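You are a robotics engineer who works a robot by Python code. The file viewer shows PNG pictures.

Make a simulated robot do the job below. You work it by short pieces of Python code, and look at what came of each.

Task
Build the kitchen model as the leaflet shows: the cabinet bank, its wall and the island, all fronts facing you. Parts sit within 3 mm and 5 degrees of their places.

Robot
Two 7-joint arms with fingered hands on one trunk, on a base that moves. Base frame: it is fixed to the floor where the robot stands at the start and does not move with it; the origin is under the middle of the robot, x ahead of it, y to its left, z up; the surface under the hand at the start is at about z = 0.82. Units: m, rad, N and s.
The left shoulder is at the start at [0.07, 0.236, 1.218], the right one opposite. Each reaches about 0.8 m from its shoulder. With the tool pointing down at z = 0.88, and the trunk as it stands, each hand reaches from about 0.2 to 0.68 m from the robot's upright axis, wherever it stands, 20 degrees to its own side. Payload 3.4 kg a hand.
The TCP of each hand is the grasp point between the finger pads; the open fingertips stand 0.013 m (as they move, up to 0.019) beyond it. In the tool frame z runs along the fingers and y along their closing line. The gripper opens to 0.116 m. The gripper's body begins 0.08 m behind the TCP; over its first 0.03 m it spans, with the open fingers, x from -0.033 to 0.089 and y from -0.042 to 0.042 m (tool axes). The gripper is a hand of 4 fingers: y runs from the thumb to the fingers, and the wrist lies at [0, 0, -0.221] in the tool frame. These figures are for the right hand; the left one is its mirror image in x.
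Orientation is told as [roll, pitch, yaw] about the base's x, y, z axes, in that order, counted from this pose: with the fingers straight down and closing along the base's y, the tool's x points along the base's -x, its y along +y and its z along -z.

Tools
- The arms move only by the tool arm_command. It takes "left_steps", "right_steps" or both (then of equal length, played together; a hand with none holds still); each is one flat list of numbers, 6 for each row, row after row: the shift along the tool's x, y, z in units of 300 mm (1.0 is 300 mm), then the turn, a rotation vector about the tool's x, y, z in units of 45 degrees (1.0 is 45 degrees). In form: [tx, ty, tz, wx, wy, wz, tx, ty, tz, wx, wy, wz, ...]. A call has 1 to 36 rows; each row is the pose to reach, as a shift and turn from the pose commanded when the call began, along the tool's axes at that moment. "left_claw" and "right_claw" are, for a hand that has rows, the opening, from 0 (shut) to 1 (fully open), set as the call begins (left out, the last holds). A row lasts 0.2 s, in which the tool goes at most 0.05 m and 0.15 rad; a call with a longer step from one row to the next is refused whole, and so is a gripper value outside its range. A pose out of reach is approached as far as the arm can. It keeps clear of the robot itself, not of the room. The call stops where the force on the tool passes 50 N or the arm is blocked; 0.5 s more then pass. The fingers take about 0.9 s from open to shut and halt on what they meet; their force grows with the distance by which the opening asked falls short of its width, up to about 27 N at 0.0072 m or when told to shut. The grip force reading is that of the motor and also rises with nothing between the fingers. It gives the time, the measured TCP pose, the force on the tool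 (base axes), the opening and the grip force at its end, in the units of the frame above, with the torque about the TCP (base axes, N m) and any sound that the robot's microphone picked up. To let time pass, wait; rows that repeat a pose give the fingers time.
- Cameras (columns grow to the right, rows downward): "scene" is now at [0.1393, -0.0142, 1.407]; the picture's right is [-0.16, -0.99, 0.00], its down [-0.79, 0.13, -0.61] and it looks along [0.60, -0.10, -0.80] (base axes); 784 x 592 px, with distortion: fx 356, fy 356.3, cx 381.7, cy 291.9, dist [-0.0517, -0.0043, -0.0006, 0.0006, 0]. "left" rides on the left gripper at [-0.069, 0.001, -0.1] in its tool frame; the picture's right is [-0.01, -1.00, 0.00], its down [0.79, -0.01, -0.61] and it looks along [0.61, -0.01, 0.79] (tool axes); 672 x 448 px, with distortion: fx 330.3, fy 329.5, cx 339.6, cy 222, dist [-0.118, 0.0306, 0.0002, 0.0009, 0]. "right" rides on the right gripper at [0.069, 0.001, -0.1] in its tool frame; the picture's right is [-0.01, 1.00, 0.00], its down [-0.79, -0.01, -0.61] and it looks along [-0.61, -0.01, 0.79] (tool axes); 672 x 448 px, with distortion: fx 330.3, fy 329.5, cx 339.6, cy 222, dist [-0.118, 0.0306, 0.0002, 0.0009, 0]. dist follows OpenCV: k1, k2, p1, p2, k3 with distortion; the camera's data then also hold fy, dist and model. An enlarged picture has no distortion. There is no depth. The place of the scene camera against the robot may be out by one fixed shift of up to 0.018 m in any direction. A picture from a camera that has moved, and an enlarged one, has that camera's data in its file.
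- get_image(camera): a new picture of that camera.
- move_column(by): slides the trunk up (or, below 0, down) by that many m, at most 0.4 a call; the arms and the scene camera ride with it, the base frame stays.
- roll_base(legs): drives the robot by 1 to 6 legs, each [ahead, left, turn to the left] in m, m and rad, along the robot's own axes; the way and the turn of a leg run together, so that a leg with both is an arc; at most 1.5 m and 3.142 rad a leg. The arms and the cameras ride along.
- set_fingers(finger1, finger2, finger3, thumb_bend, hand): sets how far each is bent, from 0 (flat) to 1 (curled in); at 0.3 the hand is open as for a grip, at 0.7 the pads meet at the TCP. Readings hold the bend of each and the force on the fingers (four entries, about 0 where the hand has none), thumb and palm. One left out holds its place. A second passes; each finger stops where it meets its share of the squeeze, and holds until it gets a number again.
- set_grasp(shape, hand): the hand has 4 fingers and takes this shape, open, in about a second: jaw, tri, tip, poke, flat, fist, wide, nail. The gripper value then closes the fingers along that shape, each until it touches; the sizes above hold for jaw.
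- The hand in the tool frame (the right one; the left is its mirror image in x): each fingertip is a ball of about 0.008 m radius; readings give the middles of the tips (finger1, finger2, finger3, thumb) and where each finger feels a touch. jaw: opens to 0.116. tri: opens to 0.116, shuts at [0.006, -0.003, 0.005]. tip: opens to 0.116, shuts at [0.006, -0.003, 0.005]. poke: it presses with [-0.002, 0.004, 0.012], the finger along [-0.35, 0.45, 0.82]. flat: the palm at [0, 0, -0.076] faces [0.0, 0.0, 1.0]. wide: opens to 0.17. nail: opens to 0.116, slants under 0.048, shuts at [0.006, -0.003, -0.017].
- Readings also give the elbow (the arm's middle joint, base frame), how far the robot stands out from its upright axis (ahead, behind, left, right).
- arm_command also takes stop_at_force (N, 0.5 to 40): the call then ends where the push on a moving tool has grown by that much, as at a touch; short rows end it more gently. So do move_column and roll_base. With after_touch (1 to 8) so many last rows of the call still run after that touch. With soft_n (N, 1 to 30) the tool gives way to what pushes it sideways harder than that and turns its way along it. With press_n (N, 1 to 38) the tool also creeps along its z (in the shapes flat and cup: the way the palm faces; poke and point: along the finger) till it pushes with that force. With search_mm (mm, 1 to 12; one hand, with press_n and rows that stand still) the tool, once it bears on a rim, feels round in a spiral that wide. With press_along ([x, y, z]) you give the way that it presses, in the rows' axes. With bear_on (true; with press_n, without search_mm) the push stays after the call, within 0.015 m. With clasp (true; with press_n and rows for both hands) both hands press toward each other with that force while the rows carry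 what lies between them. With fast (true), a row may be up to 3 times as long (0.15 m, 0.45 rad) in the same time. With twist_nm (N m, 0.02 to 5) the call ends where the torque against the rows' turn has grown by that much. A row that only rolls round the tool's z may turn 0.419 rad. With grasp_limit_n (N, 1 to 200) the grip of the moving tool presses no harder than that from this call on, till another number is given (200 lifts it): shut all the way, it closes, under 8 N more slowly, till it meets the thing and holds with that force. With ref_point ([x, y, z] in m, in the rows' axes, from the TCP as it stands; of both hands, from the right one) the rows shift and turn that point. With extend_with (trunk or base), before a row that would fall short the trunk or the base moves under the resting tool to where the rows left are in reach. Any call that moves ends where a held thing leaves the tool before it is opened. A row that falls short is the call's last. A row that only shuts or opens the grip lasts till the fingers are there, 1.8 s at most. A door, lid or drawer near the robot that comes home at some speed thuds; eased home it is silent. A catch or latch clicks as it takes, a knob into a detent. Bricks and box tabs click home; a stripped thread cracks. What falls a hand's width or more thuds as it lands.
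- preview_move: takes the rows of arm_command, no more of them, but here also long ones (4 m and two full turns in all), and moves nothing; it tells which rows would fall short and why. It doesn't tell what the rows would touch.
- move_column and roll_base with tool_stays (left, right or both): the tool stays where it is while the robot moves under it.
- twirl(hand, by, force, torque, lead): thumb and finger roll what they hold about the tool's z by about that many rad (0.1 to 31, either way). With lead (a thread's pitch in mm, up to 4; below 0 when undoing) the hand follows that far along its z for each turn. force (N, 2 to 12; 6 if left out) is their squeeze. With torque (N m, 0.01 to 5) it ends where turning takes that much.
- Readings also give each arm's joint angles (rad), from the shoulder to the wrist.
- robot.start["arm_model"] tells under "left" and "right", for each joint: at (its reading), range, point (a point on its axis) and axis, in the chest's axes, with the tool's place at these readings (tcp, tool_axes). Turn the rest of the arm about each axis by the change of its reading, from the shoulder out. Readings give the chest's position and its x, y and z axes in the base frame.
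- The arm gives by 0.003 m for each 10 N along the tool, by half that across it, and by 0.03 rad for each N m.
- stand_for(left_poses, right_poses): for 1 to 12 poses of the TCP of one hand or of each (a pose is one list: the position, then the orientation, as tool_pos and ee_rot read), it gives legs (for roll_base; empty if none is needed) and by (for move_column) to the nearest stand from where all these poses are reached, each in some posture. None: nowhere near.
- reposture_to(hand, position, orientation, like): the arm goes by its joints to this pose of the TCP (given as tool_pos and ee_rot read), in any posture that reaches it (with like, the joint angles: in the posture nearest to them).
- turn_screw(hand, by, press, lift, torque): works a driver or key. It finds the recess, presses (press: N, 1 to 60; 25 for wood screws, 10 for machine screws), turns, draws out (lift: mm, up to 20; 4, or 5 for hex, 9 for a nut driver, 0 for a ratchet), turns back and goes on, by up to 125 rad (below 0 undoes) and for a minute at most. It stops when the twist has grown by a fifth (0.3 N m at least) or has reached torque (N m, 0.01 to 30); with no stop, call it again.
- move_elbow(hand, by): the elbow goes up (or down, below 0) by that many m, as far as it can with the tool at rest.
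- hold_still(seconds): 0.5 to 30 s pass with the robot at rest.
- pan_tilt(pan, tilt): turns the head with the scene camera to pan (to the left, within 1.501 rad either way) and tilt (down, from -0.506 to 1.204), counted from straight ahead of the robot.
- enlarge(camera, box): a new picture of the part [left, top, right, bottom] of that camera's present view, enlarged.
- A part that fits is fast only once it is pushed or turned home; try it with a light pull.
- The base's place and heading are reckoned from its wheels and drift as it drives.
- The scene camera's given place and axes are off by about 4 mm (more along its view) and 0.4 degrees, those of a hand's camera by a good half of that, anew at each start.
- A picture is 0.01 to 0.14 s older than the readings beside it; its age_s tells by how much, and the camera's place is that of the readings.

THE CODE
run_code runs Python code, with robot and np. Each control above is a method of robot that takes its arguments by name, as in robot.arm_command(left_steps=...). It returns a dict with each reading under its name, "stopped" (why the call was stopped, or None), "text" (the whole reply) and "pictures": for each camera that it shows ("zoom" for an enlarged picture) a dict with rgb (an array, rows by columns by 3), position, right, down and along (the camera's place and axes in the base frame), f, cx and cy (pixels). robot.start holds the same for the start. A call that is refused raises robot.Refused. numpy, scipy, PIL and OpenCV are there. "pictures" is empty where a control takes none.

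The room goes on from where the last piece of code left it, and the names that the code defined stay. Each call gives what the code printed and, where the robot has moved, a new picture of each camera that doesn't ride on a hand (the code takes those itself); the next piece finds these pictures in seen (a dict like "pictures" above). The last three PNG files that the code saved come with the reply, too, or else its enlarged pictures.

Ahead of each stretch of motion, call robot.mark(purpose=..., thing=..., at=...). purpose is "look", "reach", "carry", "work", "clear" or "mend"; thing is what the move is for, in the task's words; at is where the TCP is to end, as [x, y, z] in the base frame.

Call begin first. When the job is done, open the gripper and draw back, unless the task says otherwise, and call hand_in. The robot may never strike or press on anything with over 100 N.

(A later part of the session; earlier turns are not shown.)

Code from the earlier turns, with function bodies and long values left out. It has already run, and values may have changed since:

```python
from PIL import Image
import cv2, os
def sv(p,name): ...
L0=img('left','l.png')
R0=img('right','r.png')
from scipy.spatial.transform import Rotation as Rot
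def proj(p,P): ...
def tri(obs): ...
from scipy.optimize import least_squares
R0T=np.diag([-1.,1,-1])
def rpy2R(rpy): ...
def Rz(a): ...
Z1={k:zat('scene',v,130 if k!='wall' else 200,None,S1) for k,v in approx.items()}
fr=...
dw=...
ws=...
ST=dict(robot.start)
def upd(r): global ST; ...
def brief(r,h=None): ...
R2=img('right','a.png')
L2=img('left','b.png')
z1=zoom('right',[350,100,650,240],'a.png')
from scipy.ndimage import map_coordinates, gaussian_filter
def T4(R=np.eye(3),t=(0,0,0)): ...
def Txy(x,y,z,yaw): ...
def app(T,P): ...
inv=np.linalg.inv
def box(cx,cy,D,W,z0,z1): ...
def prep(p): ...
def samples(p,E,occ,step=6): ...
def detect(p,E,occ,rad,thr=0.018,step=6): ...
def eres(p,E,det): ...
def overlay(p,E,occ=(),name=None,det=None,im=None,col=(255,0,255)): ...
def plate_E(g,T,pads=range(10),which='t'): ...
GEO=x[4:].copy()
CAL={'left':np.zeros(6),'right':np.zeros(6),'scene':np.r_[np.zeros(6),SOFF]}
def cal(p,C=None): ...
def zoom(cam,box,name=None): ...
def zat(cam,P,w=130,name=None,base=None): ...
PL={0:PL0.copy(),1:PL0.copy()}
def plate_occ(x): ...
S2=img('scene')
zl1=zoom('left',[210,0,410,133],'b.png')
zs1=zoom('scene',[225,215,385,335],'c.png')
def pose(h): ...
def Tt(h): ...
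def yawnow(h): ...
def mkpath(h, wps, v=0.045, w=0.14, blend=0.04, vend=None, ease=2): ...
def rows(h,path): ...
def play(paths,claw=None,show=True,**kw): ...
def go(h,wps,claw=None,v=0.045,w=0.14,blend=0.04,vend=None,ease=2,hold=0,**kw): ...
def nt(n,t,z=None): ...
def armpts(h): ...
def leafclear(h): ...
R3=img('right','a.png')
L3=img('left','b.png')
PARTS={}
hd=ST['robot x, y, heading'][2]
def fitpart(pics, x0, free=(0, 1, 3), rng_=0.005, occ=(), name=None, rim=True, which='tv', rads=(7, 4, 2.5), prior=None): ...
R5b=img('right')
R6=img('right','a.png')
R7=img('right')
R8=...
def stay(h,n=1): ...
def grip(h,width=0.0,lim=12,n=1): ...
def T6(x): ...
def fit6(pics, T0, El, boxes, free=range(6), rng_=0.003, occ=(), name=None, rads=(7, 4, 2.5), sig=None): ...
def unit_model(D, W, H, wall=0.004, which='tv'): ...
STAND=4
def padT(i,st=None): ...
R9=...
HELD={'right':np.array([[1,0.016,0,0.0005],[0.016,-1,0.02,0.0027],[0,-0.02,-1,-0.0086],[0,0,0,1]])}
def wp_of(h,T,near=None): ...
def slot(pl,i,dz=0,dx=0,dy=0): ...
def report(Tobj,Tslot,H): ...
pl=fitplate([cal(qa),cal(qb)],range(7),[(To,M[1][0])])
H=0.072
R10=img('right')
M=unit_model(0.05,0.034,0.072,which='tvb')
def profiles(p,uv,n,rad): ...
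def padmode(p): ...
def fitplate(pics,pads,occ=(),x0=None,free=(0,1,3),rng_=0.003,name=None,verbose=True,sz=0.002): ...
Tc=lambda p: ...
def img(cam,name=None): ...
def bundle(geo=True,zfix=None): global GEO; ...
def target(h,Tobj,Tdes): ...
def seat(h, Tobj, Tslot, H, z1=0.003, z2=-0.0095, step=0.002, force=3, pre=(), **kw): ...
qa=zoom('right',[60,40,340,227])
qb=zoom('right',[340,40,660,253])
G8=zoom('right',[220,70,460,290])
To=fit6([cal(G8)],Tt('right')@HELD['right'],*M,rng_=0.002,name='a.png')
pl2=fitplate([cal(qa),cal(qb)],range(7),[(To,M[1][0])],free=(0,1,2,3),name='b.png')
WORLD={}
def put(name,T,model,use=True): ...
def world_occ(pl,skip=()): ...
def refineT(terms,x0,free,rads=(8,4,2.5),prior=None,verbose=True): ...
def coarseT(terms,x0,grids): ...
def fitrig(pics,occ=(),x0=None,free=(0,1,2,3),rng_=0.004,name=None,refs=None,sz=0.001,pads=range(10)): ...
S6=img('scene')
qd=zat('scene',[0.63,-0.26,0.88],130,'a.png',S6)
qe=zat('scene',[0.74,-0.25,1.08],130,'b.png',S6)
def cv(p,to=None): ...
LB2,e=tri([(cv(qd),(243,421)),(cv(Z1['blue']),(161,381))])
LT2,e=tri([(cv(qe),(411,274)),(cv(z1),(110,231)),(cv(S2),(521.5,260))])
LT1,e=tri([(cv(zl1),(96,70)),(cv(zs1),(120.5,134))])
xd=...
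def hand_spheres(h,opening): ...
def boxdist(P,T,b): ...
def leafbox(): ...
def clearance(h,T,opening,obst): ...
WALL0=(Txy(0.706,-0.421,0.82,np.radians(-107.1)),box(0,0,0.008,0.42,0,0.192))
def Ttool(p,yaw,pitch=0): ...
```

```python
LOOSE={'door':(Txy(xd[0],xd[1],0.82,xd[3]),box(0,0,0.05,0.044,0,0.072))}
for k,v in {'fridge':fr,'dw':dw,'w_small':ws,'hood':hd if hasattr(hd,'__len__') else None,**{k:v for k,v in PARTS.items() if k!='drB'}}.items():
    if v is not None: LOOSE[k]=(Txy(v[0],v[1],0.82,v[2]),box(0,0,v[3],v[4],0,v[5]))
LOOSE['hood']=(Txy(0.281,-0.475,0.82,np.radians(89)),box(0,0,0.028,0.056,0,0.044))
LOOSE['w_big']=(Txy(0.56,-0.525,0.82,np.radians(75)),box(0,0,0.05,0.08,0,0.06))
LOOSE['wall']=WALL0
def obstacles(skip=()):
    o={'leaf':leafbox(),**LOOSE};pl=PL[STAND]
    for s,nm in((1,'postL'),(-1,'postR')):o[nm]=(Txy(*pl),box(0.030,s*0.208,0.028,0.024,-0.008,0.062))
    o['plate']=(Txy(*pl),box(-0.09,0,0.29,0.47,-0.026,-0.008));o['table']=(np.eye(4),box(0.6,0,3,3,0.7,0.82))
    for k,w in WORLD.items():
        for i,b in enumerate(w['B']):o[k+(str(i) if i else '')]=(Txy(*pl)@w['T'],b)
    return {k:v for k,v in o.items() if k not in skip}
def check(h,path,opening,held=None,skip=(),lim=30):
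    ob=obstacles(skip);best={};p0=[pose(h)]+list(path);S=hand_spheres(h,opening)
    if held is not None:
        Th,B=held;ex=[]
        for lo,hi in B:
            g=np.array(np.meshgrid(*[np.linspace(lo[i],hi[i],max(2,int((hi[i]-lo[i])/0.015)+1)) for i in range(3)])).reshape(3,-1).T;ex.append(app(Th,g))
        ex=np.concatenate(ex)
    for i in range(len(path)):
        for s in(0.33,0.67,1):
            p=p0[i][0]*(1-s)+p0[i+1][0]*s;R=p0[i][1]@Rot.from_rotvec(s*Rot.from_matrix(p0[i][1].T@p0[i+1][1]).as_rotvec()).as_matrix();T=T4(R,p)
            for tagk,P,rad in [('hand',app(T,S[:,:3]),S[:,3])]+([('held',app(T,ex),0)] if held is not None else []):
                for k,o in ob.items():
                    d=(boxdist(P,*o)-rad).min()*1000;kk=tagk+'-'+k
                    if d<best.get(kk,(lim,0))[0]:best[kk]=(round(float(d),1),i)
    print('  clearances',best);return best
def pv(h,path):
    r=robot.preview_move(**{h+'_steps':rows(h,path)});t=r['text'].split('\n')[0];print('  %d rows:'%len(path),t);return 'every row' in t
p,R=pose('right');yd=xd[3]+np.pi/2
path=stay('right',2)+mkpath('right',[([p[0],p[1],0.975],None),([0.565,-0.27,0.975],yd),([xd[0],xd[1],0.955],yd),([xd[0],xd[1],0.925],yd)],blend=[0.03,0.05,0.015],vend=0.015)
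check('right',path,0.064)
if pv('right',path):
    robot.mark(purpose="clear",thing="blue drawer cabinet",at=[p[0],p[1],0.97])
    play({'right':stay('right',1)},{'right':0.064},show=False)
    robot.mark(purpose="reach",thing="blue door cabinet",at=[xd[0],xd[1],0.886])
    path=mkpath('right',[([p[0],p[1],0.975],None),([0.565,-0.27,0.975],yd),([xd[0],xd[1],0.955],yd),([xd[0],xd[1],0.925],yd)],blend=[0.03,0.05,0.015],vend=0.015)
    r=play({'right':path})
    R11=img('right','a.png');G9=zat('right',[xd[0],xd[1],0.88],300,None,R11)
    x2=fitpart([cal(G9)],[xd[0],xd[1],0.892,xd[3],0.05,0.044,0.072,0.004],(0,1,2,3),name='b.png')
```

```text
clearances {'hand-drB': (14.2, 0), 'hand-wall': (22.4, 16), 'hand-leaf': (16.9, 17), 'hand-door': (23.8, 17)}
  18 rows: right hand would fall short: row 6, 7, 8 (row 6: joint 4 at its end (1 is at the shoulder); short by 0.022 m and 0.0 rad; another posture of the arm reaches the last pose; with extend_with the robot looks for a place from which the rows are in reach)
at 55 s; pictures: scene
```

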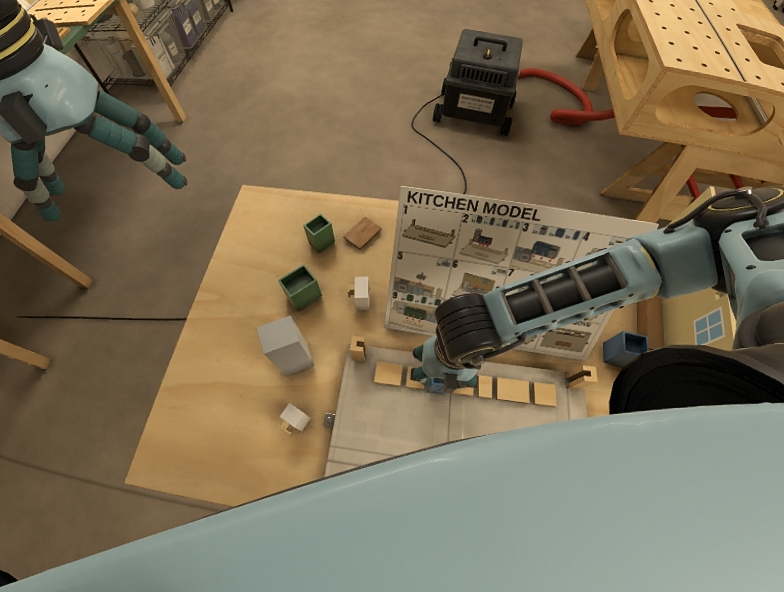

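```python
robot.mark(purpose="clear",thing="blue drawer cabinet",at=[p[0],p[1],0.96])
play({'right':stay('right',1)},{'right':0.064},show=False)
r=upd(robot.move_column(by=0.055));brief(r,'right')
Rr=img('right');qa=zoom('right',[130,20,390,193]);qb=zoom('right',[330,20,630,220])
pl3=fitrig([cal(qa),cal(qb)],refs=[])
Tb=fit6([cal(qa),cal(qb)],Txy(*pl3)@WORLD['drB']['T'],*M,free=(0,1,2,5),name='c.png')
report(Tb,slot(pl3,2),0.072);WORLD['drB']['T']=inv(Txy(*pl3))@Tb
robot.mark(purpose="reach",thing="blue door cabinet",at=[xd[0],xd[1],0.886])
path=mkpath('right',[([0.575,-0.27,0.965],yd),([xd[0],xd[1],0.955],yd),([xd[0],xd[1],0.925],yd)],blend=[0.05,0.015],vend=0.015)
check('right',path,0.064)
if pv('right',path):
    r=play({'right':path})
    R11=img('right','a.png');G9=zat('right',[xd[0],xd[1],0.88],300,None,R11)
    x2=fitpart([cal(G9)],[xd[0],xd[1],0.892,xd[3],0.05,0.044,0.072,0.004],(0,1,2,3),name='b.png')
```

```text
right pos [0.5514 0.0798 0.9577] rot [  0.5   0.3 173.4] F [1.0, -0.5, 0.3] open 0.0645 gf 0.1 elb [0.5992, -0.1931, 1.3029] q [0.871, 0.976, -1.852, 2.239, -2.471, 1.229, 0.354]
t 57.2 stopped None base [0.2676, 0.1738, 0.311] chest [0.2706, 0.1715, 1.4258] {}
  n [194, 285] med [0.27, 0.18]
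  rig d(mm,mrad) [-0.54  0.88  1.98  1.71]
  n [258, 137] med|r| 0.39 px
  fit6 d(mm) [-0.05 -0.08  0.27] rot(deg) [ 0.    0.   -0.09]
  bottom vs slot (mm) [ 0.31 -0.56 -8.36] top [ 0.15 -0.5  63.64] rot [-0.05 -0.13 -0.13]
  clearances {'hand-wall': (22.4, 12), 'hand-leaf': (16.9, 13), 'hand-door': (23.8, 13)}
  14 rows: every row is in reach
right pos [ 0.6127 -0.2984  0.9241] rot [ -0.1  -0.2 167.4] F [0.2, -0.2, -0.2] open 0.0644 gf 0.1 elb [0.4838, -0.2954, 1.4248] q [0.75, 1.679, -1.911, 1.63, -1.504, 0.412, -1.145]
t 60.4 stopped None base [0.2676, 0.1738, 0.311] chest [0.2704, 0.1693, 1.4291] {"right joints allow a turn about the tool's z of": [4.014, -1.745]}
  n [266] med|r| 0.31 px
xy 0.6104 -0.3007 top 0.8920 yaw 76.48 D 0.0500 W 0.0440 H 0.0720 wall 0.0040
at 60 s; pictures: scene, c.png, a.png, b.png
```

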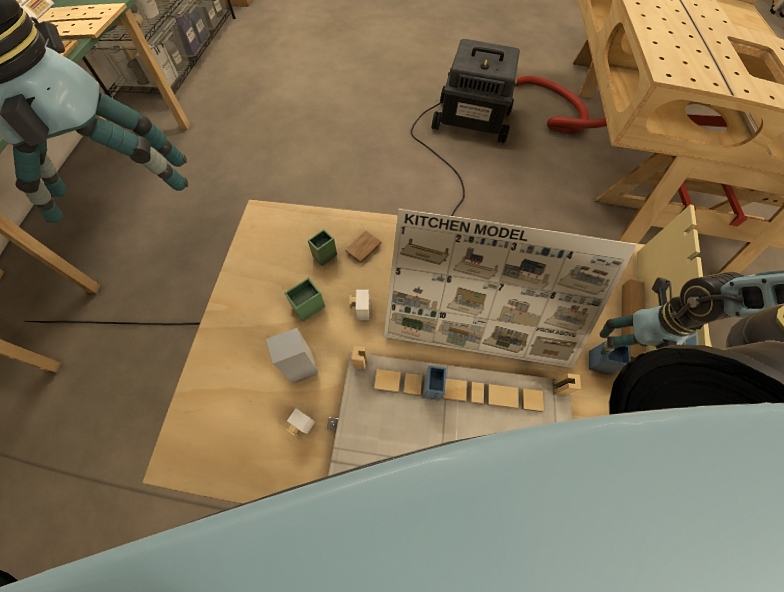

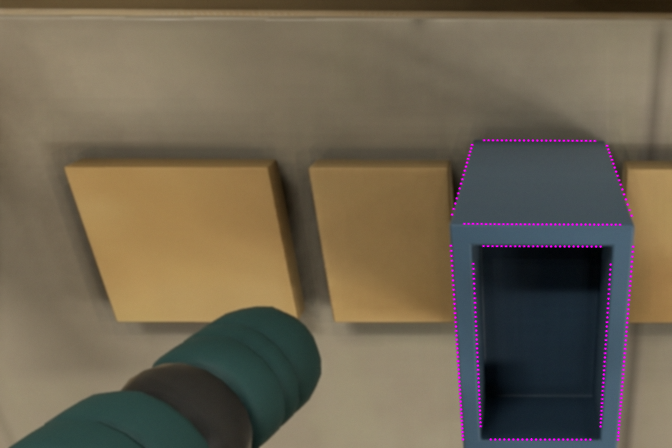

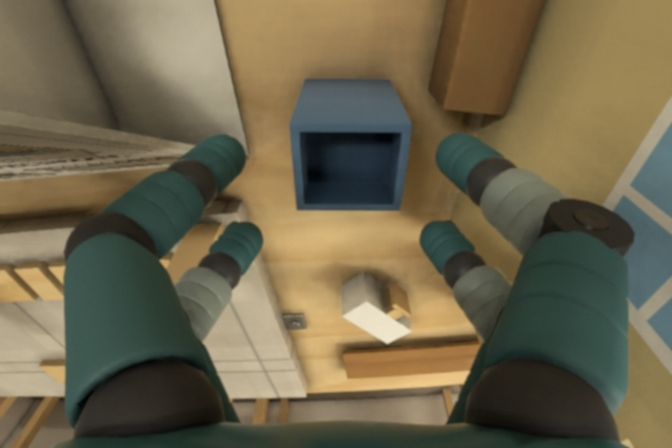

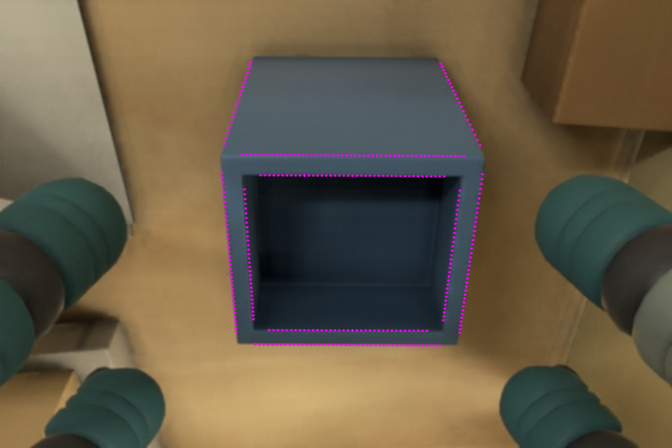

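```python
CTS={'right':[inv(T4(rpy2R([0.002,0.002,0.0]),[0.4424,-0.244,1.1214]))@Tc(R0)],'left':[inv(T4(rpy2R([0.002,0,-0.001]),[0.463,0.1648,1.1102]))@Tc(L0)]}
for p,pos,rot in [(R2,[0.6833,-0.298,1.2201],[-0.1,0.1,-7]),(R3,[0.7692,0.084,1.2861],[0.1,0.1,17.9]),(R5b,[0.9116,0.1397,0.8851],[0.17,0,133.84]),(R6,[0.9388,0.1239,1.0096],[-0.1,0.1,140.9]),(R7,[0.9745,0.1226,0.9204],[0,0.1,140.9]),(R8,[0.9756,0.1215,0.8872],[-0.1,-0.1,141.5]),(R9,[0.5526,0.0823,0.9542],[-0.1,0.1,173]),(R10,[0.5529,0.0799,0.9195],[0.1,0.4,173.5]),(Rr,[0.5514,0.0798,0.9577],[0.5,0.3,173.4])]:
    CTS['right'].append(inv(T4(rpy2R(np.radians(rot)),pos))@Tc(p))
CTS['right'].append(inv(Tt('right'))@Tc(R11))
for p,pos,rot in [(L2,[0.7531,0.1034,1.2093],[0.2,0.2,-7.1]),(L3,[0.6617,0.4774,1.2756],[0.3,0.1,17.9])]: CTS['left'].append(inv(T4(rpy2R(np.radians(rot)),pos))@Tc(p))
def meanT(Ts): return T4(Rot.from_matrix(np.array([T[:3,:3] for T in Ts])).mean().as_matrix(),np.mean([T[:3,3] for T in Ts],0))
for h in CTS: print(meanT(CTS[h]),np.std([T[:3,3] for T in CTS[h]],0))
CTn={'right':meanT(CTS['right'])}
CTn['right'][:3,3]=0.5*(CTn['right'][:3,3]+[0.069,0.001,-0.1])
Mx=np.diag([-1.,1,1,1]);CTn['left']=T4(np.c_[[-0.009,-1,0.0005],[0.7948,-0.0075,-0.6067],[0.6067,-0.005,0.7949]],[-0.069,0.001,-0.1])
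u_,s_,vt_=np.linalg.svd(CTn['left'][:3,:3]);CTn['left'][:3,:3]=u_@vt_
CTn['left'][:3,:3]=meanT([CTn['left']]+CTS['left'])[:3,:3]
def tag(p,cam,stand,hd):
    p['cam']=cam;p['stand']=stand;p['hd']=hd
    if cam!='scene':p['tool']=Tt(cam)
    return p
def hc(p):
    # hand picture placed by the tool reading and the fixed mount
    c=CAL[p['cam']];T=p['tool']@CTn[p['cam']]@T6(c);q=dict(prep(p))
    q['position']=T[:3,3];q['right'],q['down'],q['along']=T[:3,0],T[:3,1],T[:3,2];return q
G9['tool']=Tt('right');R11['tool']=Tt('right')
x2=fitpart([hc(G9)],x2,(0,1,2,3));print(app(inv(Tt('right')),x2[:3]))
zt=zoom('right',[170,100,510,327]);im=zt['rgb'].copy();c_=hc(zt)
for t in ST['right_fingertips']:
    P=app(Tt('right'),t);u=proj(c_,P)[0];rad=c_['f']*0.008/((P-c_['position'])@c_['along']);cv2.circle(im,(int(u[0]),int(u[1])),int(rad),(255,0,255),1)
Image.fromarray(im).save('a.png')
```

```text
[[-0.0091 -0.795  -0.6065  0.069 ]
 [ 1.     -0.0071 -0.0058  0.0013]
 [ 0.0003 -0.6065  0.7951 -0.1008]
 [ 0.      0.      0.      1.    ]] [0.0009 0.002  0.0006]
[[-0.0094  0.7951  0.6063 -0.0695]
 [-1.     -0.0062 -0.0073  0.0015]
 [-0.002  -0.6064  0.7952 -0.0994]
 [ 0.      0.      0.      1.    ]] [0.0008 0.0035 0.0003]
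  n [266] med|r| 0.32 px
xy 0.6098 -0.3009 top 0.8918 yaw 76.59 D 0.0500 W 0.0440 H 0.0720 wall 0.0040
[-0.0022  0.0031  0.0323]
at 60 s; pictures: a.png
```

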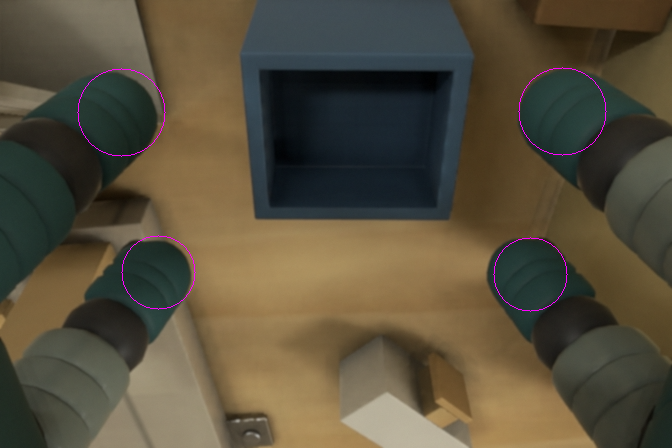

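```python
CAL['right'][0]+=0.0005
x2=fitpart([hc(G9)],x2,(0,1,2,3),rng_=0.001)
def near_yaw(h,y): y0=yawnow(h);return y+2*np.pi*np.round((y0-y)/(2*np.pi))
def descend(h,P,yaw,force=4,tilt=None,z1=0.018):
    P=np.array(P);t=() if tilt is None else (tilt,)
    return go(h,[(P+[0,0,z1],near_yaw(h,yaw))+t,(P,near_yaw(h,yaw))+t],v=0.015,blend=0.006,ease=0,stop_at_force=force)
r=descend('right',[x2[0],x2[1],x2[2]-0.006],x2[3]+np.pi/2)
R12=img('right');G10=zoom('right',[190,60,490,300])
x3=fitpart([hc(G10)],x2,(0,1,2,3),rng_=0.003,name='a.png');e=app(inv(Tt('right')),x3[:3]);print(e)
if abs(e[0])<0.0016 and abs(e[1])<0.003 and not r['stopped']:
    r=grip('right',0.0,6)
    G10=zoom('right',[190,60,490,300]);M=unit_model(0.05,0.044,0.072,which='tvb')
    To=fit6([hc(G10)],Txy(*x3[:4]),*M,name='b.png');HELD['right']=inv(Tt('right'))@To;print(HELD['right'])
```

```text
n [266] med|r| 0.31 px
xy 0.6097 -0.3013 top 0.8918 yaw 76.59 D 0.0500 W 0.0440 H 0.0720 wall 0.0040
right pos [ 0.61   -0.3018  0.8847] rot [ -0.1  -0.1 166.8] F [0.5, 0.5, -0.2] open 0.0644 gf 0.1 elb [0.505, -0.285, 1.3941] q [0.698, 1.539, -1.955, 1.485, -1.381, 0.319, -1.213]
t 62.6 stopped None base [0.2676, 0.1738, 0.311] chest [0.2703, 0.1694, 1.4291] {"right joints allow a turn about the tool's z of": [4.189, -1.745]}
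  n [311] med|r| 0.31 px
xy 0.6094 -0.3014 top 0.8910 yaw 76.67 D 0.0500 W 0.0440 H 0.0720 wall 0.0040
[-0.0007 -0.0002 -0.0063]
right pos [ 0.61   -0.3017  0.8847] rot [ -0.1  -0.2 166.8] F [0.0, 0.1, 0.3] open 0.0446 gf 6.1 elb [0.505, -0.285, 1.3941] q [0.698, 1.539, -1.955, 1.485, -1.381, 0.319, -1.213]
t 63.8 stopped None base [0.2676, 0.1738, 0.311] chest [0.2704, 0.1694, 1.4291] {'left_mean force': [0.2, -0.02, 0.12], 'right_mean force': [-0.14, 0.11, -0.09], 'right_touch': [[0.0194, 0.0264, 0.0044], [-0.0195, 0.0246, 0.0048], [-0.0193, -0.0258, 0.0042], [0.019, -0.0249, 0.0046]], "right joints allow a turn about the tool's z of": [4.189, -1.745]}
[4.5, 4.5, 4.2, 0.0, 4.8, 0.1] [[0.0195, 0.0324, 0.0041], [-0.019, 0.0322, 0.0058], [-0.0184, -0.0307, 0.0052], [0.0189, -0.0298, 0.0054]]
  n [300] med|r| 0.28 px
  fit6 d(mm) [-0.32 -0.14 -0.04] rot(deg) [-0.02 -0.11 -0.28]
[[ 0.0079 -1.     -0.0044 -0.0005]
 [-1.     -0.0079 -0.0001  0.0002]
 [ 0.      0.0044 -1.     -0.0063]
 [ 0.      0.      0.      1.    ]]
at 64 s; pictures: scene, a.png, b.png
```

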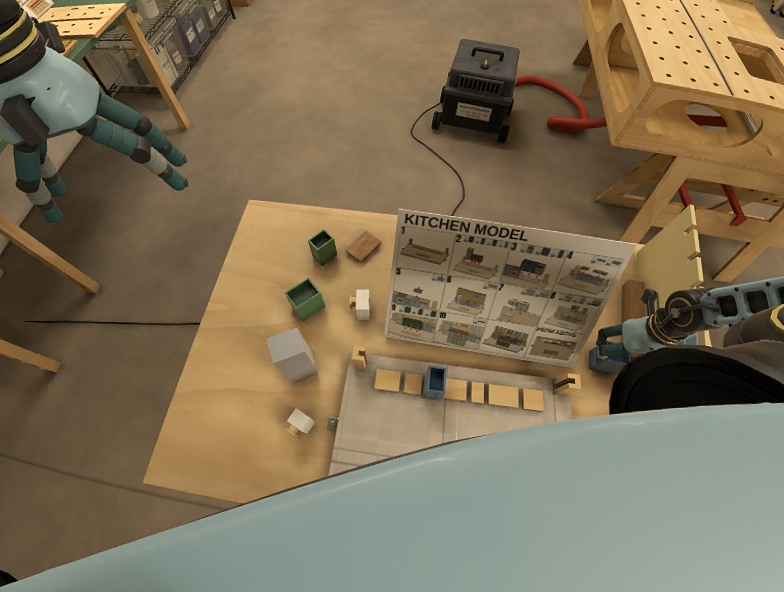

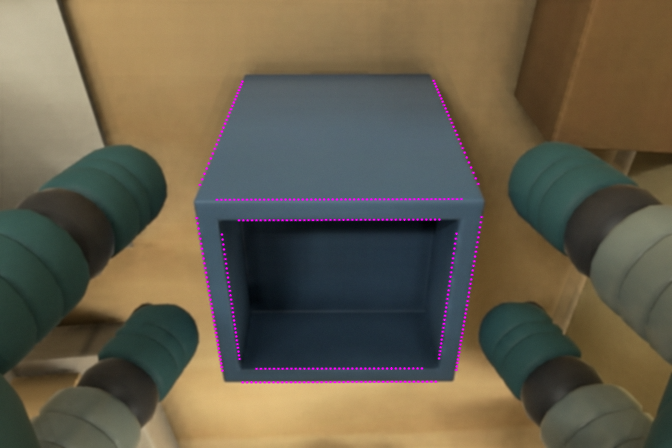

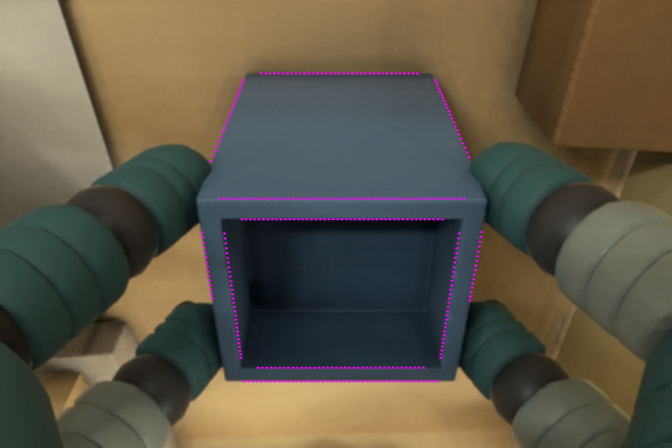

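```python
del LOOSE['door']
def tool_for(h,Tobj,near=None): return wp_of(h,Tobj@inv(HELD[h]),near)
H=0.072
w=tool_for('right',slot(PL[STAND],1,H+0.008,dy=0.006),np.radians(83));p,_=pose('right')
robot.mark(purpose="carry",thing="blue door cabinet",at=[float(v) for v in w[0]])
wps=[([p[0]-0.003,p[1],0.96],None),([0.575,-0.26,1.0],np.radians(155)),(w[0]+[0.01,0,0.085],w[1],w[2]),w]
path=mkpath('right',wps,blend=[0.02,0.05,0.025],vend=0.012)
check('right',path,0.046,(HELD['right'],M[1]))
if pv('right',path):
    r=play({'right':path})
    R13=img('right','a.png');S7=img('scene');qs=zat('scene',slot(PL[STAND],1)[:3,3],110,'b.png',S7)
```

```text
clearances {'hand-leaf': (13.8, 0), 'hand-wall': (19.5, 0), 'held-table': (6.1, 0), 'held-postR': (25.5, 4), 'held-drB': (7.6, 18), 'hand-drB': (4.6, 18), 'held-plate': (16.0, 18)}
  19 rows: every row is in reach
right pos [0.5594 0.1271 0.9205] rot [-0.3 -0.5 82.9] F [0.6, -0.6, -0.9] open 0.0451 gf 5.5 elb [0.6054, -0.1451, 1.2728] q [0.82, 0.764, -1.819, 2.014, -2.463, 1.196, 1.944]
t 68.1 stopped None base [0.2676, 0.1738, 0.311] chest [0.2715, 0.172, 1.4263] {'right_touch': [[0.0199, 0.0261, 0.0043], [-0.019, 0.0254, 0.0056], [-0.0183, -0.0249, 0.0049], [0.0189, -0.0244, 0.0036]], "right joints allow a turn about the tool's z of": [1.571, -5.411]}
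at 68 s; pictures: scene, a.png, b.png
```

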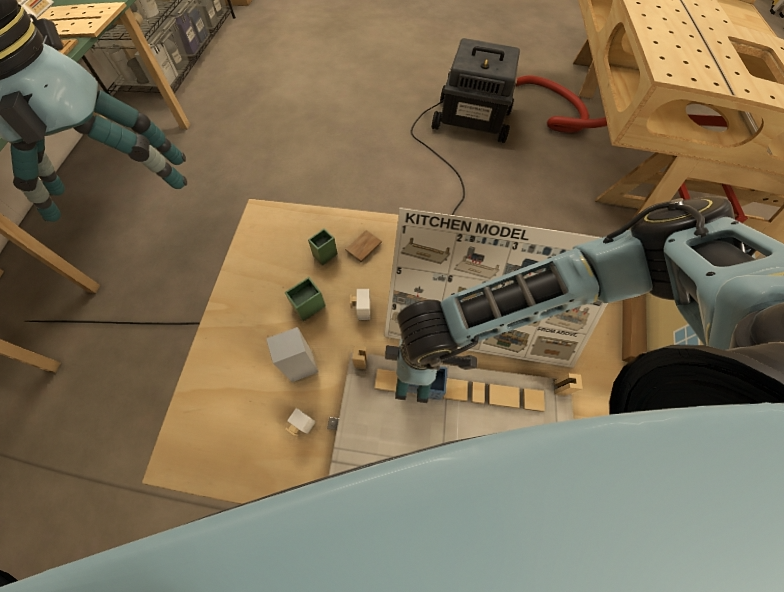

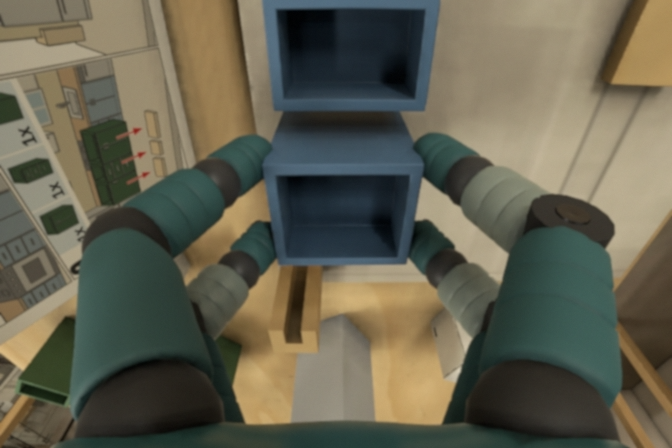

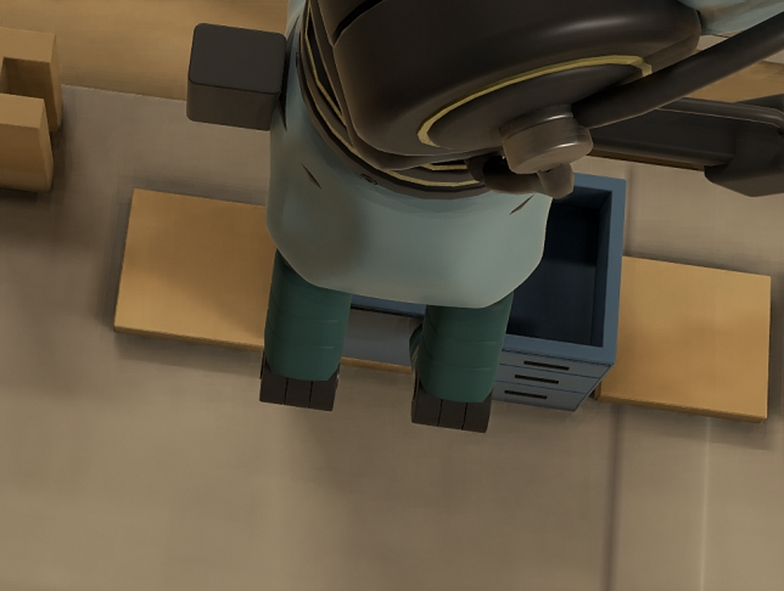

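```python
def measure(h,M,H,i=None,boxes=None,refs=None,hb=(190,60,490,300),names=('a.png','b.png'),sig=(0.002,0.002,0.002,0.02,0.02,0.02),x0=None,rng_=0.004):
    g=hc(zoom(h,hb));P=[hc(zoom(h,b)) for b in boxes]
    x0=PL[STAND] if x0 is None else x0
    To=fit6([g],Tt(h)@HELD[h],*M,rng_=0.0016,occ=world_occ(x0),name=names[0],sig=sig)
    HELD[h]=inv(Tt(h))@To
    pl=fitrig(P,[(To,b) for b in M[1]],x0=x0,refs=refs,name=list(names[1:]),rng_=rng_)
    if i is not None: report(To,slot(pl,i),H)
    return To,pl
To,pl=measure('right',M,H,1,[(230,0,470,160),(540,0,672,100)],names=('a.png','b.png','c.png'))
```

```text
n [251] med|r| 0.25 px
  fit6 d(mm) [-0.13  0.05  0.34] rot(deg) [-0.48 -1.18 -0.29]
  n [0, 122, 350, 0] med [None, 0.52, 0.49, None]
  rig d(mm,mrad) [-2.18 -2.01  0.82  0.28]
  bottom vs slot (mm) [4.21 8.66 8.1 ] top [ 2.31  9.02 80.07] rot [-0.28 -1.51 -0.56]
at 68 s; pictures: a.png, b.png, c.png
```

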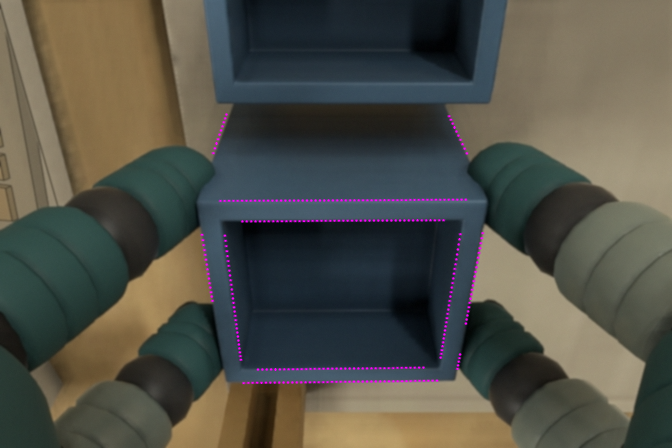

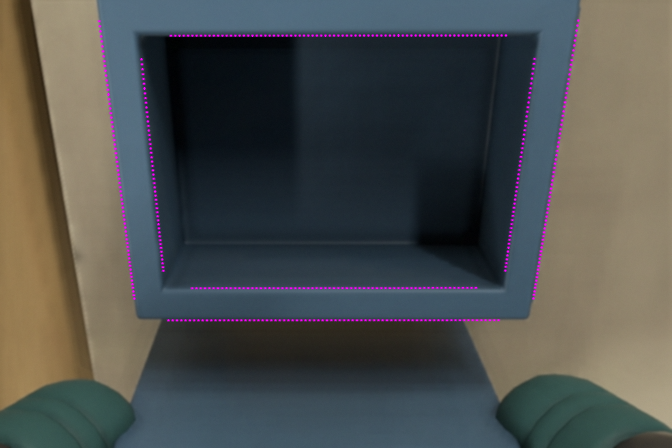

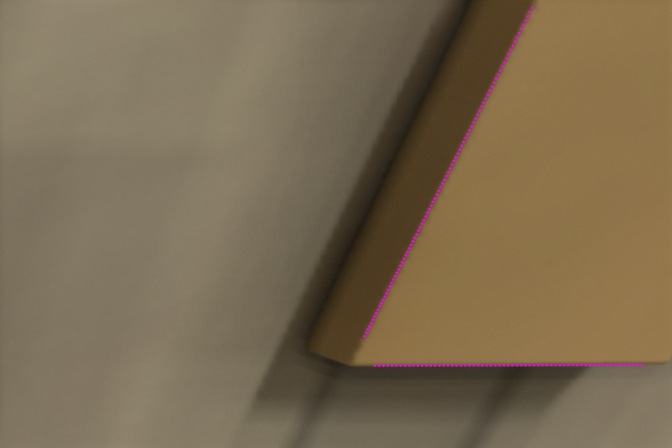

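```python
def crosscheck(To,pl,M,P,w=90,name='c.png',qs=None):
    qs=cal(zat('scene',P,w)) if qs is None else cal(qs)
    occ=[(To,b) for b in M[1]]
    pls=fitrig([qs],occ,free=(0,1,3))
    Ts=Txy(*pls)@inv(Txy(*pl))@To
    E=[app(Ts,M[0]),plate_E(GEO,Txy(*pls))]+[app(Txy(*pls)@o['T'],o['E']) for o in WORLD.values()]
    overlay(qs,np.concatenate(E),[(Ts,b) for b in M[1]]+world_occ(pls),name);return qs,pls,Ts
qs,pls,Ts=crosscheck(To,pl,M,slot(pl,1)[:3,3],70)
```

```text
n [85, 186] med [0.24, 0.6]
  rig d(mm,mrad) [-1.13 -0.07  0.    0.14]
at 68 s; pictures: c.png
```

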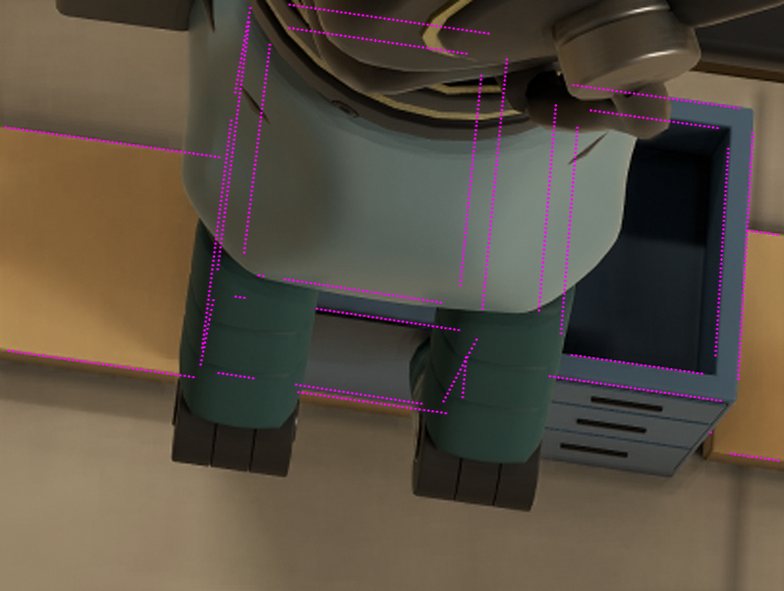

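```python
def moved(p,X):
    q=dict(prep(p));q['position']=app(X,p['position'])
    for k in('right','down','along'):q[k]=X[:3,:3]@np.array(p[k])
    return q
def roi(p,rects):
    q=dict(prep(p));m=np.ones(q['teal'].shape,bool)
    for l,t,r_,b in rects:m[t:b,l:r_]=False
    q['teal']=m;return q
def crop(p_or_im,rect,k,name):
    im=p_or_im['rgb'] if isinstance(p_or_im,dict) else p_or_im
    l,t,r_,b=rect;Image.fromarray(cv2.resize(im[t:b,l:r_],None,fx=k,fy=k,interpolation=cv2.INTER_CUBIC)).save(name)
q2=roi(moved(qs,Txy(*pl)@inv(Txy(*pls))),[(318,300,405,420)])
g=hc(zoom('right',(190,60,490,300)))
To2=fit6([g,q2],To,*M,rng_=0,occ=world_occ(pl),rads=(7,4,2.5))
report(To2,slot(pl,1),H)
crop(qs,(280,280,460,420),5,'a.png')
crop(overlay(q2,app(To2,M[0]),[(To2,M[1][0])]),(280,280,460,420),5,'b.png')
```

```text
n [253, 33] med|r| 0.24 px
  fit6 d(mm) [-0.1   0.31 -0.44] rot(deg) [0.35 0.45 0.23]
  bottom vs slot (mm) [3.56 9.42 7.64] top [ 2.22  9.33 79.63] rot [ 0.07 -1.07 -0.33]
at 68 s; pictures: a.png, b.png
```

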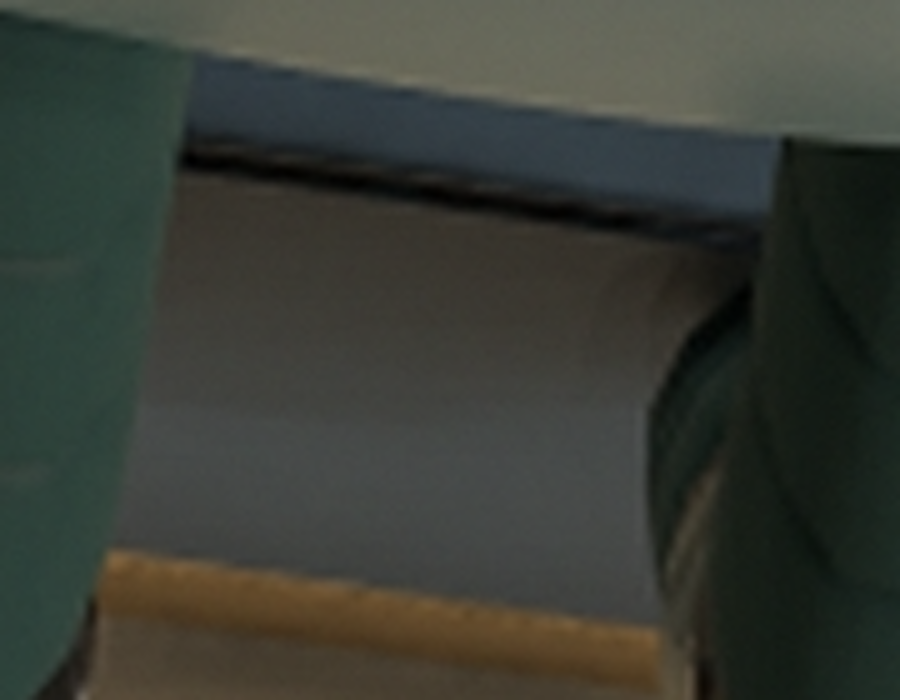

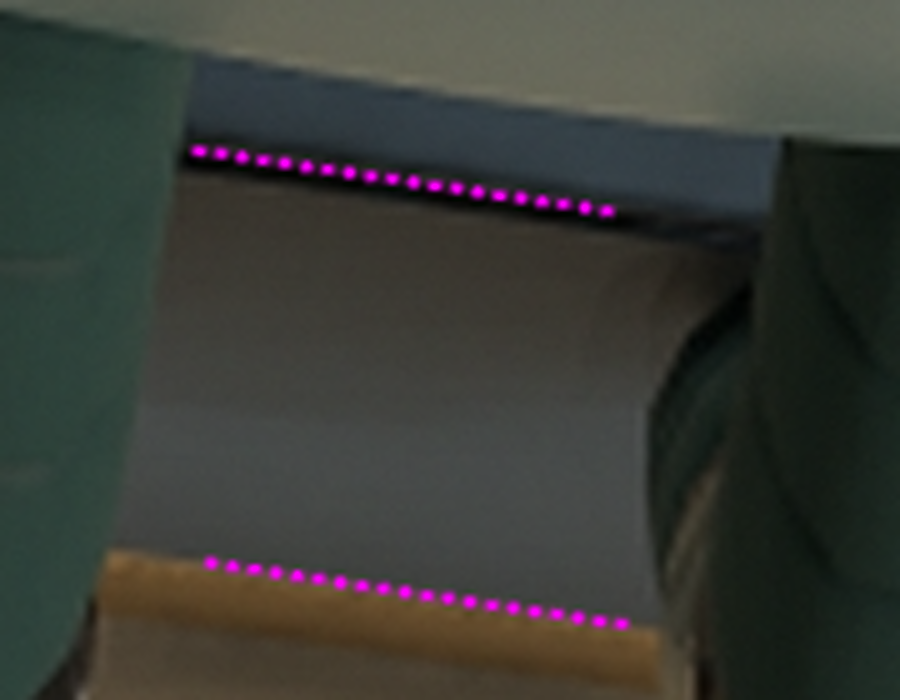

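```python
Tm=meanT([To,To2,To2]);HELD['right']=inv(Tt('right'))@Tm
r=seat('right',Tm,slot(pl,1),H,pre=[(0.0005,0.003,0.006)])
To,pl=measure('right',M,H,1,[(230,0,470,160),(540,0,672,100)],names=('a.png','b.png'))
```

```text
right pos [0.5566 0.1195 0.9029] rot [ 1.1 -0.2 83.4] F [-0.5, -0.4, 1.9] open 0.045 gf 5.9 elb [0.5977, -0.1478, 1.269] q [0.794, 0.77, -1.827, 1.969, -2.459, 1.143, 1.908]
t 70.6 stopped None base [0.2676, 0.1738, 0.311] chest [0.2711, 0.1719, 1.4263] {'right_touch': [[0.0187, 0.0263, 0.004], [-0.0189, 0.0254, 0.0059], [-0.0184, -0.0246, 0.0048], [0.0186, -0.0245, 0.0041]], "right joints allow a turn about the tool's z of": [1.745, -5.411]}
sank 17.6 of 17.3 mm
  n [236] med|r| 0.51 px
  fit6 d(mm) [-0. -0.  0.] rot(deg) [0. 0. 0.]
  n [27, 82, 427, 0] med [2.15, 0.44, 0.31, None]
  rig d(mm,mrad) [-1.15 -1.26  0.21  0.4 ]
  bottom vs slot (mm) [-0.59  0.13 -9.21] top [-0.32  0.49 62.79] rot [-0.28  0.21  0.06]
at 71 s; pictures: scene, a.png, b.png
```

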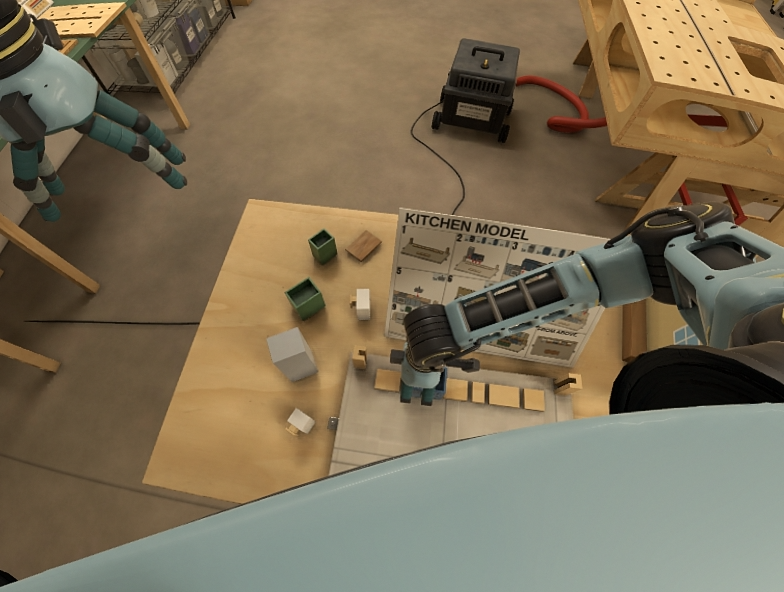

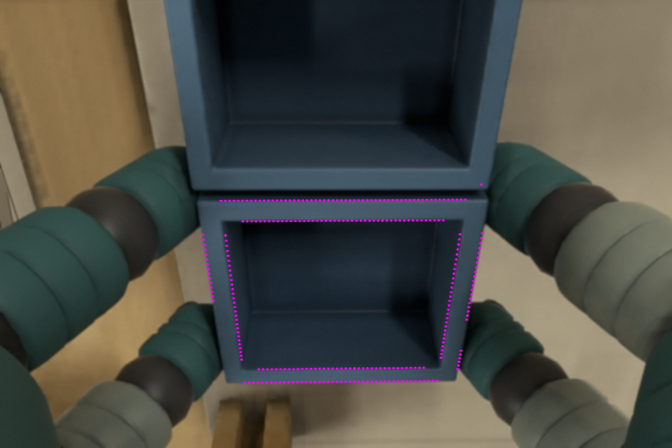

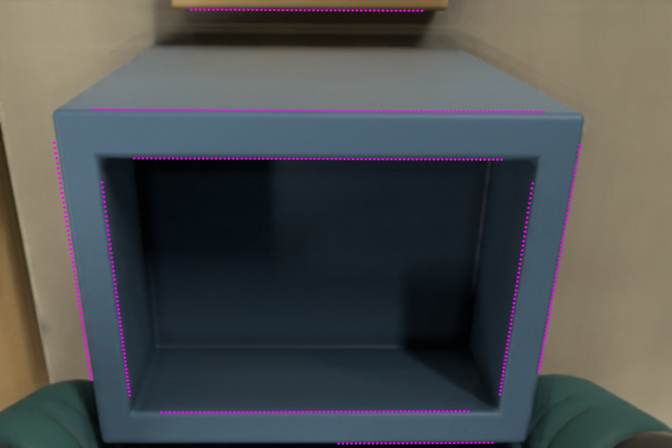

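```python
_ls=least_squares
def least_squares(f,x0,**k):
    x0=np.array(x0,float);s=_ls(lambda d:f(x0+d),np.zeros(len(x0)),**k);s.x=x0+s.x;return s
put('door',slot([0,0,0,0],1,0.0637,-0.0003,0.0004),unit_model(0.05,0.044,0.072,which='t'))
WORLD['drB']['T'][2,3]=0.0637
def release(h,width,thing,dz=0.05):
    p,_=pose(h);robot.mark(purpose="clear",thing=thing,at=[float(p[0]),float(p[1]),float(p[2]+dz)])
    return play({h:stay(h,1)},{h:width},show=False)
release('right',0.068,'blue door cabinet')
xs=np.array([0.9027,0.0452,0.898,np.radians(32.5),0.05,0.057,0.078,0.004]);ys=xs[3]+np.pi/2
p,_=pose('right')
robot.mark(purpose="reach",thing="stove",at=[xs[0],xs[1],0.89])
wps=[([p[0],p[1],0.96],None),(nt(0.70,0.17,1.15),np.radians(100)),([xs[0],xs[1],1.15],ys),([xs[0],xs[1],0.98],ys)]
path=mkpath('right',wps,blend=[0.025,0.06,0.05],vend=0.02)
check('right',path,0.068)
if pv('right',path):
    r=play({'right':path})
    r=upd(robot.move_column(by=-0.052));brief(r,'right');print(leafclear('right'))
    R14=img('right','a.png');G=zat('right',[xs[0],xs[1],0.88],330,None,R14)
    x2=fitpart([hc(G)],xs,(0,1,2,3,5,6),rim=False,which='tvb',name='b.png')
```

```text
clearances {'hand-drB': (8.9, 0), 'hand-door': (8.6, 0)}
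  18 rows: every row is in reach
right pos [0.9007 0.0458 0.9818] rot [ -0.1   0.3 122.2] F [-0.2, 0.3, 0.1] open 0.0682 gf 0.1 elb [0.6531, -0.0934, 1.327] q [1.117, 0.623, -1.515, 0.906, -1.745, 1.176, 0.063]
t 76.3 stopped None base [0.2676, 0.1738, 0.311] chest [0.2715, 0.1718, 1.4264] {"right joints allow a turn about the tool's z of": [2.967, -2.967]}
right pos [0.9022 0.0434 0.9294] rot [ -0.1   0.3 122.2] F [0.4, 0.2, 0.8] open 0.0682 gf 0.1 elb [0.6578, -0.0984, 1.2741] q [1.141, 0.632, -1.559, 0.92, -1.714, 1.166, 0.072]
t 77.6 stopped None base [0.2676, 0.1738, 0.311] chest [0.2706, 0.1712, 1.373] {}
0.106
  n [202] med|r| 0.23 px
xy 0.9047 0.0469 top 0.8960 yaw 32.61 D 0.0500 W 0.0570 H 0.0779 wall 0.0040
at 78 s; pictures: scene, a.png, b.png
```

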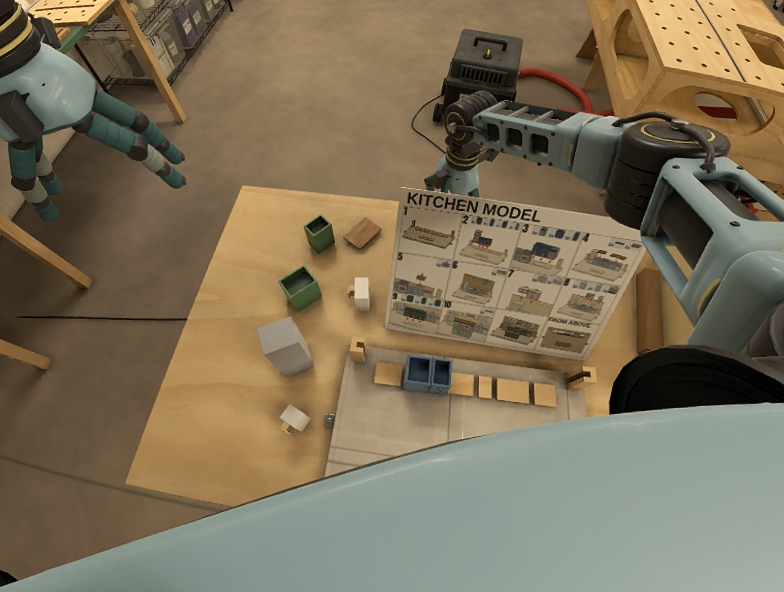

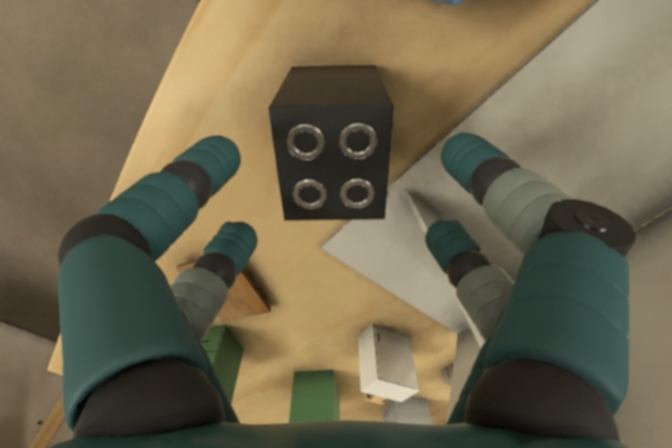

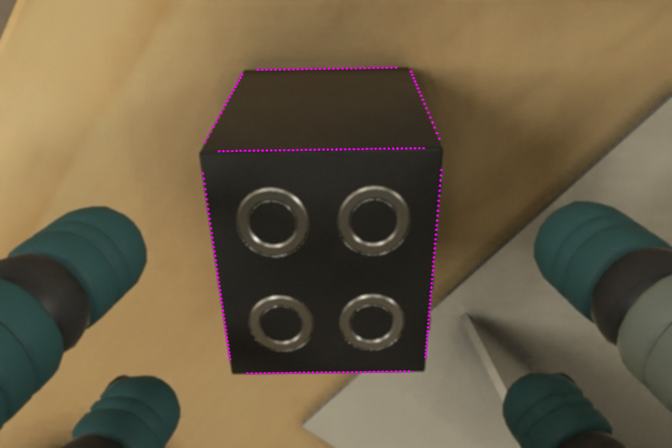

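```python
def pick(h,x2,M,dyaw=np.pi/2,dz=-0.006,lim=6,rim=True,off=(0,0),hb=(190,60,490,300),tol=(0.002,0.0035),force=4):
    yaw=near_yaw(h,x2[3]+dyaw);R=Rz(yaw)@R0T
    P=np.array([x2[0],x2[1],x2[2]+dz])-R@np.array([off[0],off[1],0])
    r=descend(h,P,yaw,force)
    img(h);G=zoom(h,hb)
    To=fit6([hc(G)],Txy(*x2[:4]),*M,free=(0,1,2,5),name='a.png');e=app(inv(Tt(h)),To[:3,3]);print('  in tool',e,'leaflet',leafclear(h))
    if abs(e[0]-off[0])<tol[0] and abs(e[1]-off[1])<tol[1] and not r['stopped']:
        r=grip(h,0.0,lim);G=zoom(h,hb)
        To=fit6([hc(G)],To,*M,name='b.png',sig=(0.003,0.003,0.002,0.02,0.02,0.03));HELD[h]=inv(Tt(h))@To;print(HELD[h]);return True
    print('NOT GRIPPED');return False
M=unit_model(0.05,0.057,0.078,None,'tvb');H=0.078
ok=pick('right',x2,M)
```

```text
right pos [0.9044 0.0473 0.8897] rot [  0.1   0.2 122.7] F [0.3, -0.7, 0.2] open 0.0682 gf 0.1 elb [0.6531, -0.0634, 1.2527] q [1.077, 0.492, -1.548, 0.675, -1.691, 1.094, -0.047]
t 79.8 stopped None base [0.2676, 0.1738, 0.311] chest [0.271, 0.1717, 1.373] {"right joints allow a turn about the tool's z of": [2.967, -2.793]}
  n [241] med|r| 0.26 px
  fit6 d(mm) [-0.41  0.85  1.02] rot(deg) [0.   0.   0.06]
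  in tool [-0.0003  0.0004 -0.0073] leaflet 0.076
right pos [0.9046 0.0449 0.8881] rot [ -0.1   0.3 122.7] F [-0.9, 0.4, -0.4] open 0.045 gf 6.3 elb [0.6508, -0.061, 1.2548] q [1.075, 0.494, -1.548, 0.675, -1.691, 1.094, -0.047]
t 81.3 stopped None base [0.2676, 0.1738, 0.311] chest [0.271, 0.1716, 1.373] {'left_mean force': [0.04, 0.0, 0.21], 'right_mean force': [-0.01, 0.01, 0.09], 'right_touch': [[0.0185, 0.026, 0.0054], [-0.0195, 0.0243, 0.005], [-0.0193, -0.0256, 0.0055], [0.0194, -0.024, 0.0054]], "right joints allow a turn about the tool's z of": [2.967, -2.793]}
[4.9, 5.1, 4.7, 0.0, 5.2, 0.0] [[0.0195, 0.0327, 0.0051], [-0.0193, 0.0313, 0.005], [-0.0194, -0.0313, 0.0051], [0.0188, -0.0301, 0.0055]]
  n [221] med|r| 0.20 px
  fit6 d(mm) [-1.08 -2.01 -0.81] rot(deg) [-0.1  -0.16 -0.75]
[[ 0.013  -0.9999  0.0033 -0.0004]
 [-0.9999 -0.013   0.0008  0.0004]
 [-0.0008 -0.0033 -1.     -0.0081]
 [ 0.      0.      0.      1.    ]]
at 81 s; pictures: scene, a.png, b.png
```

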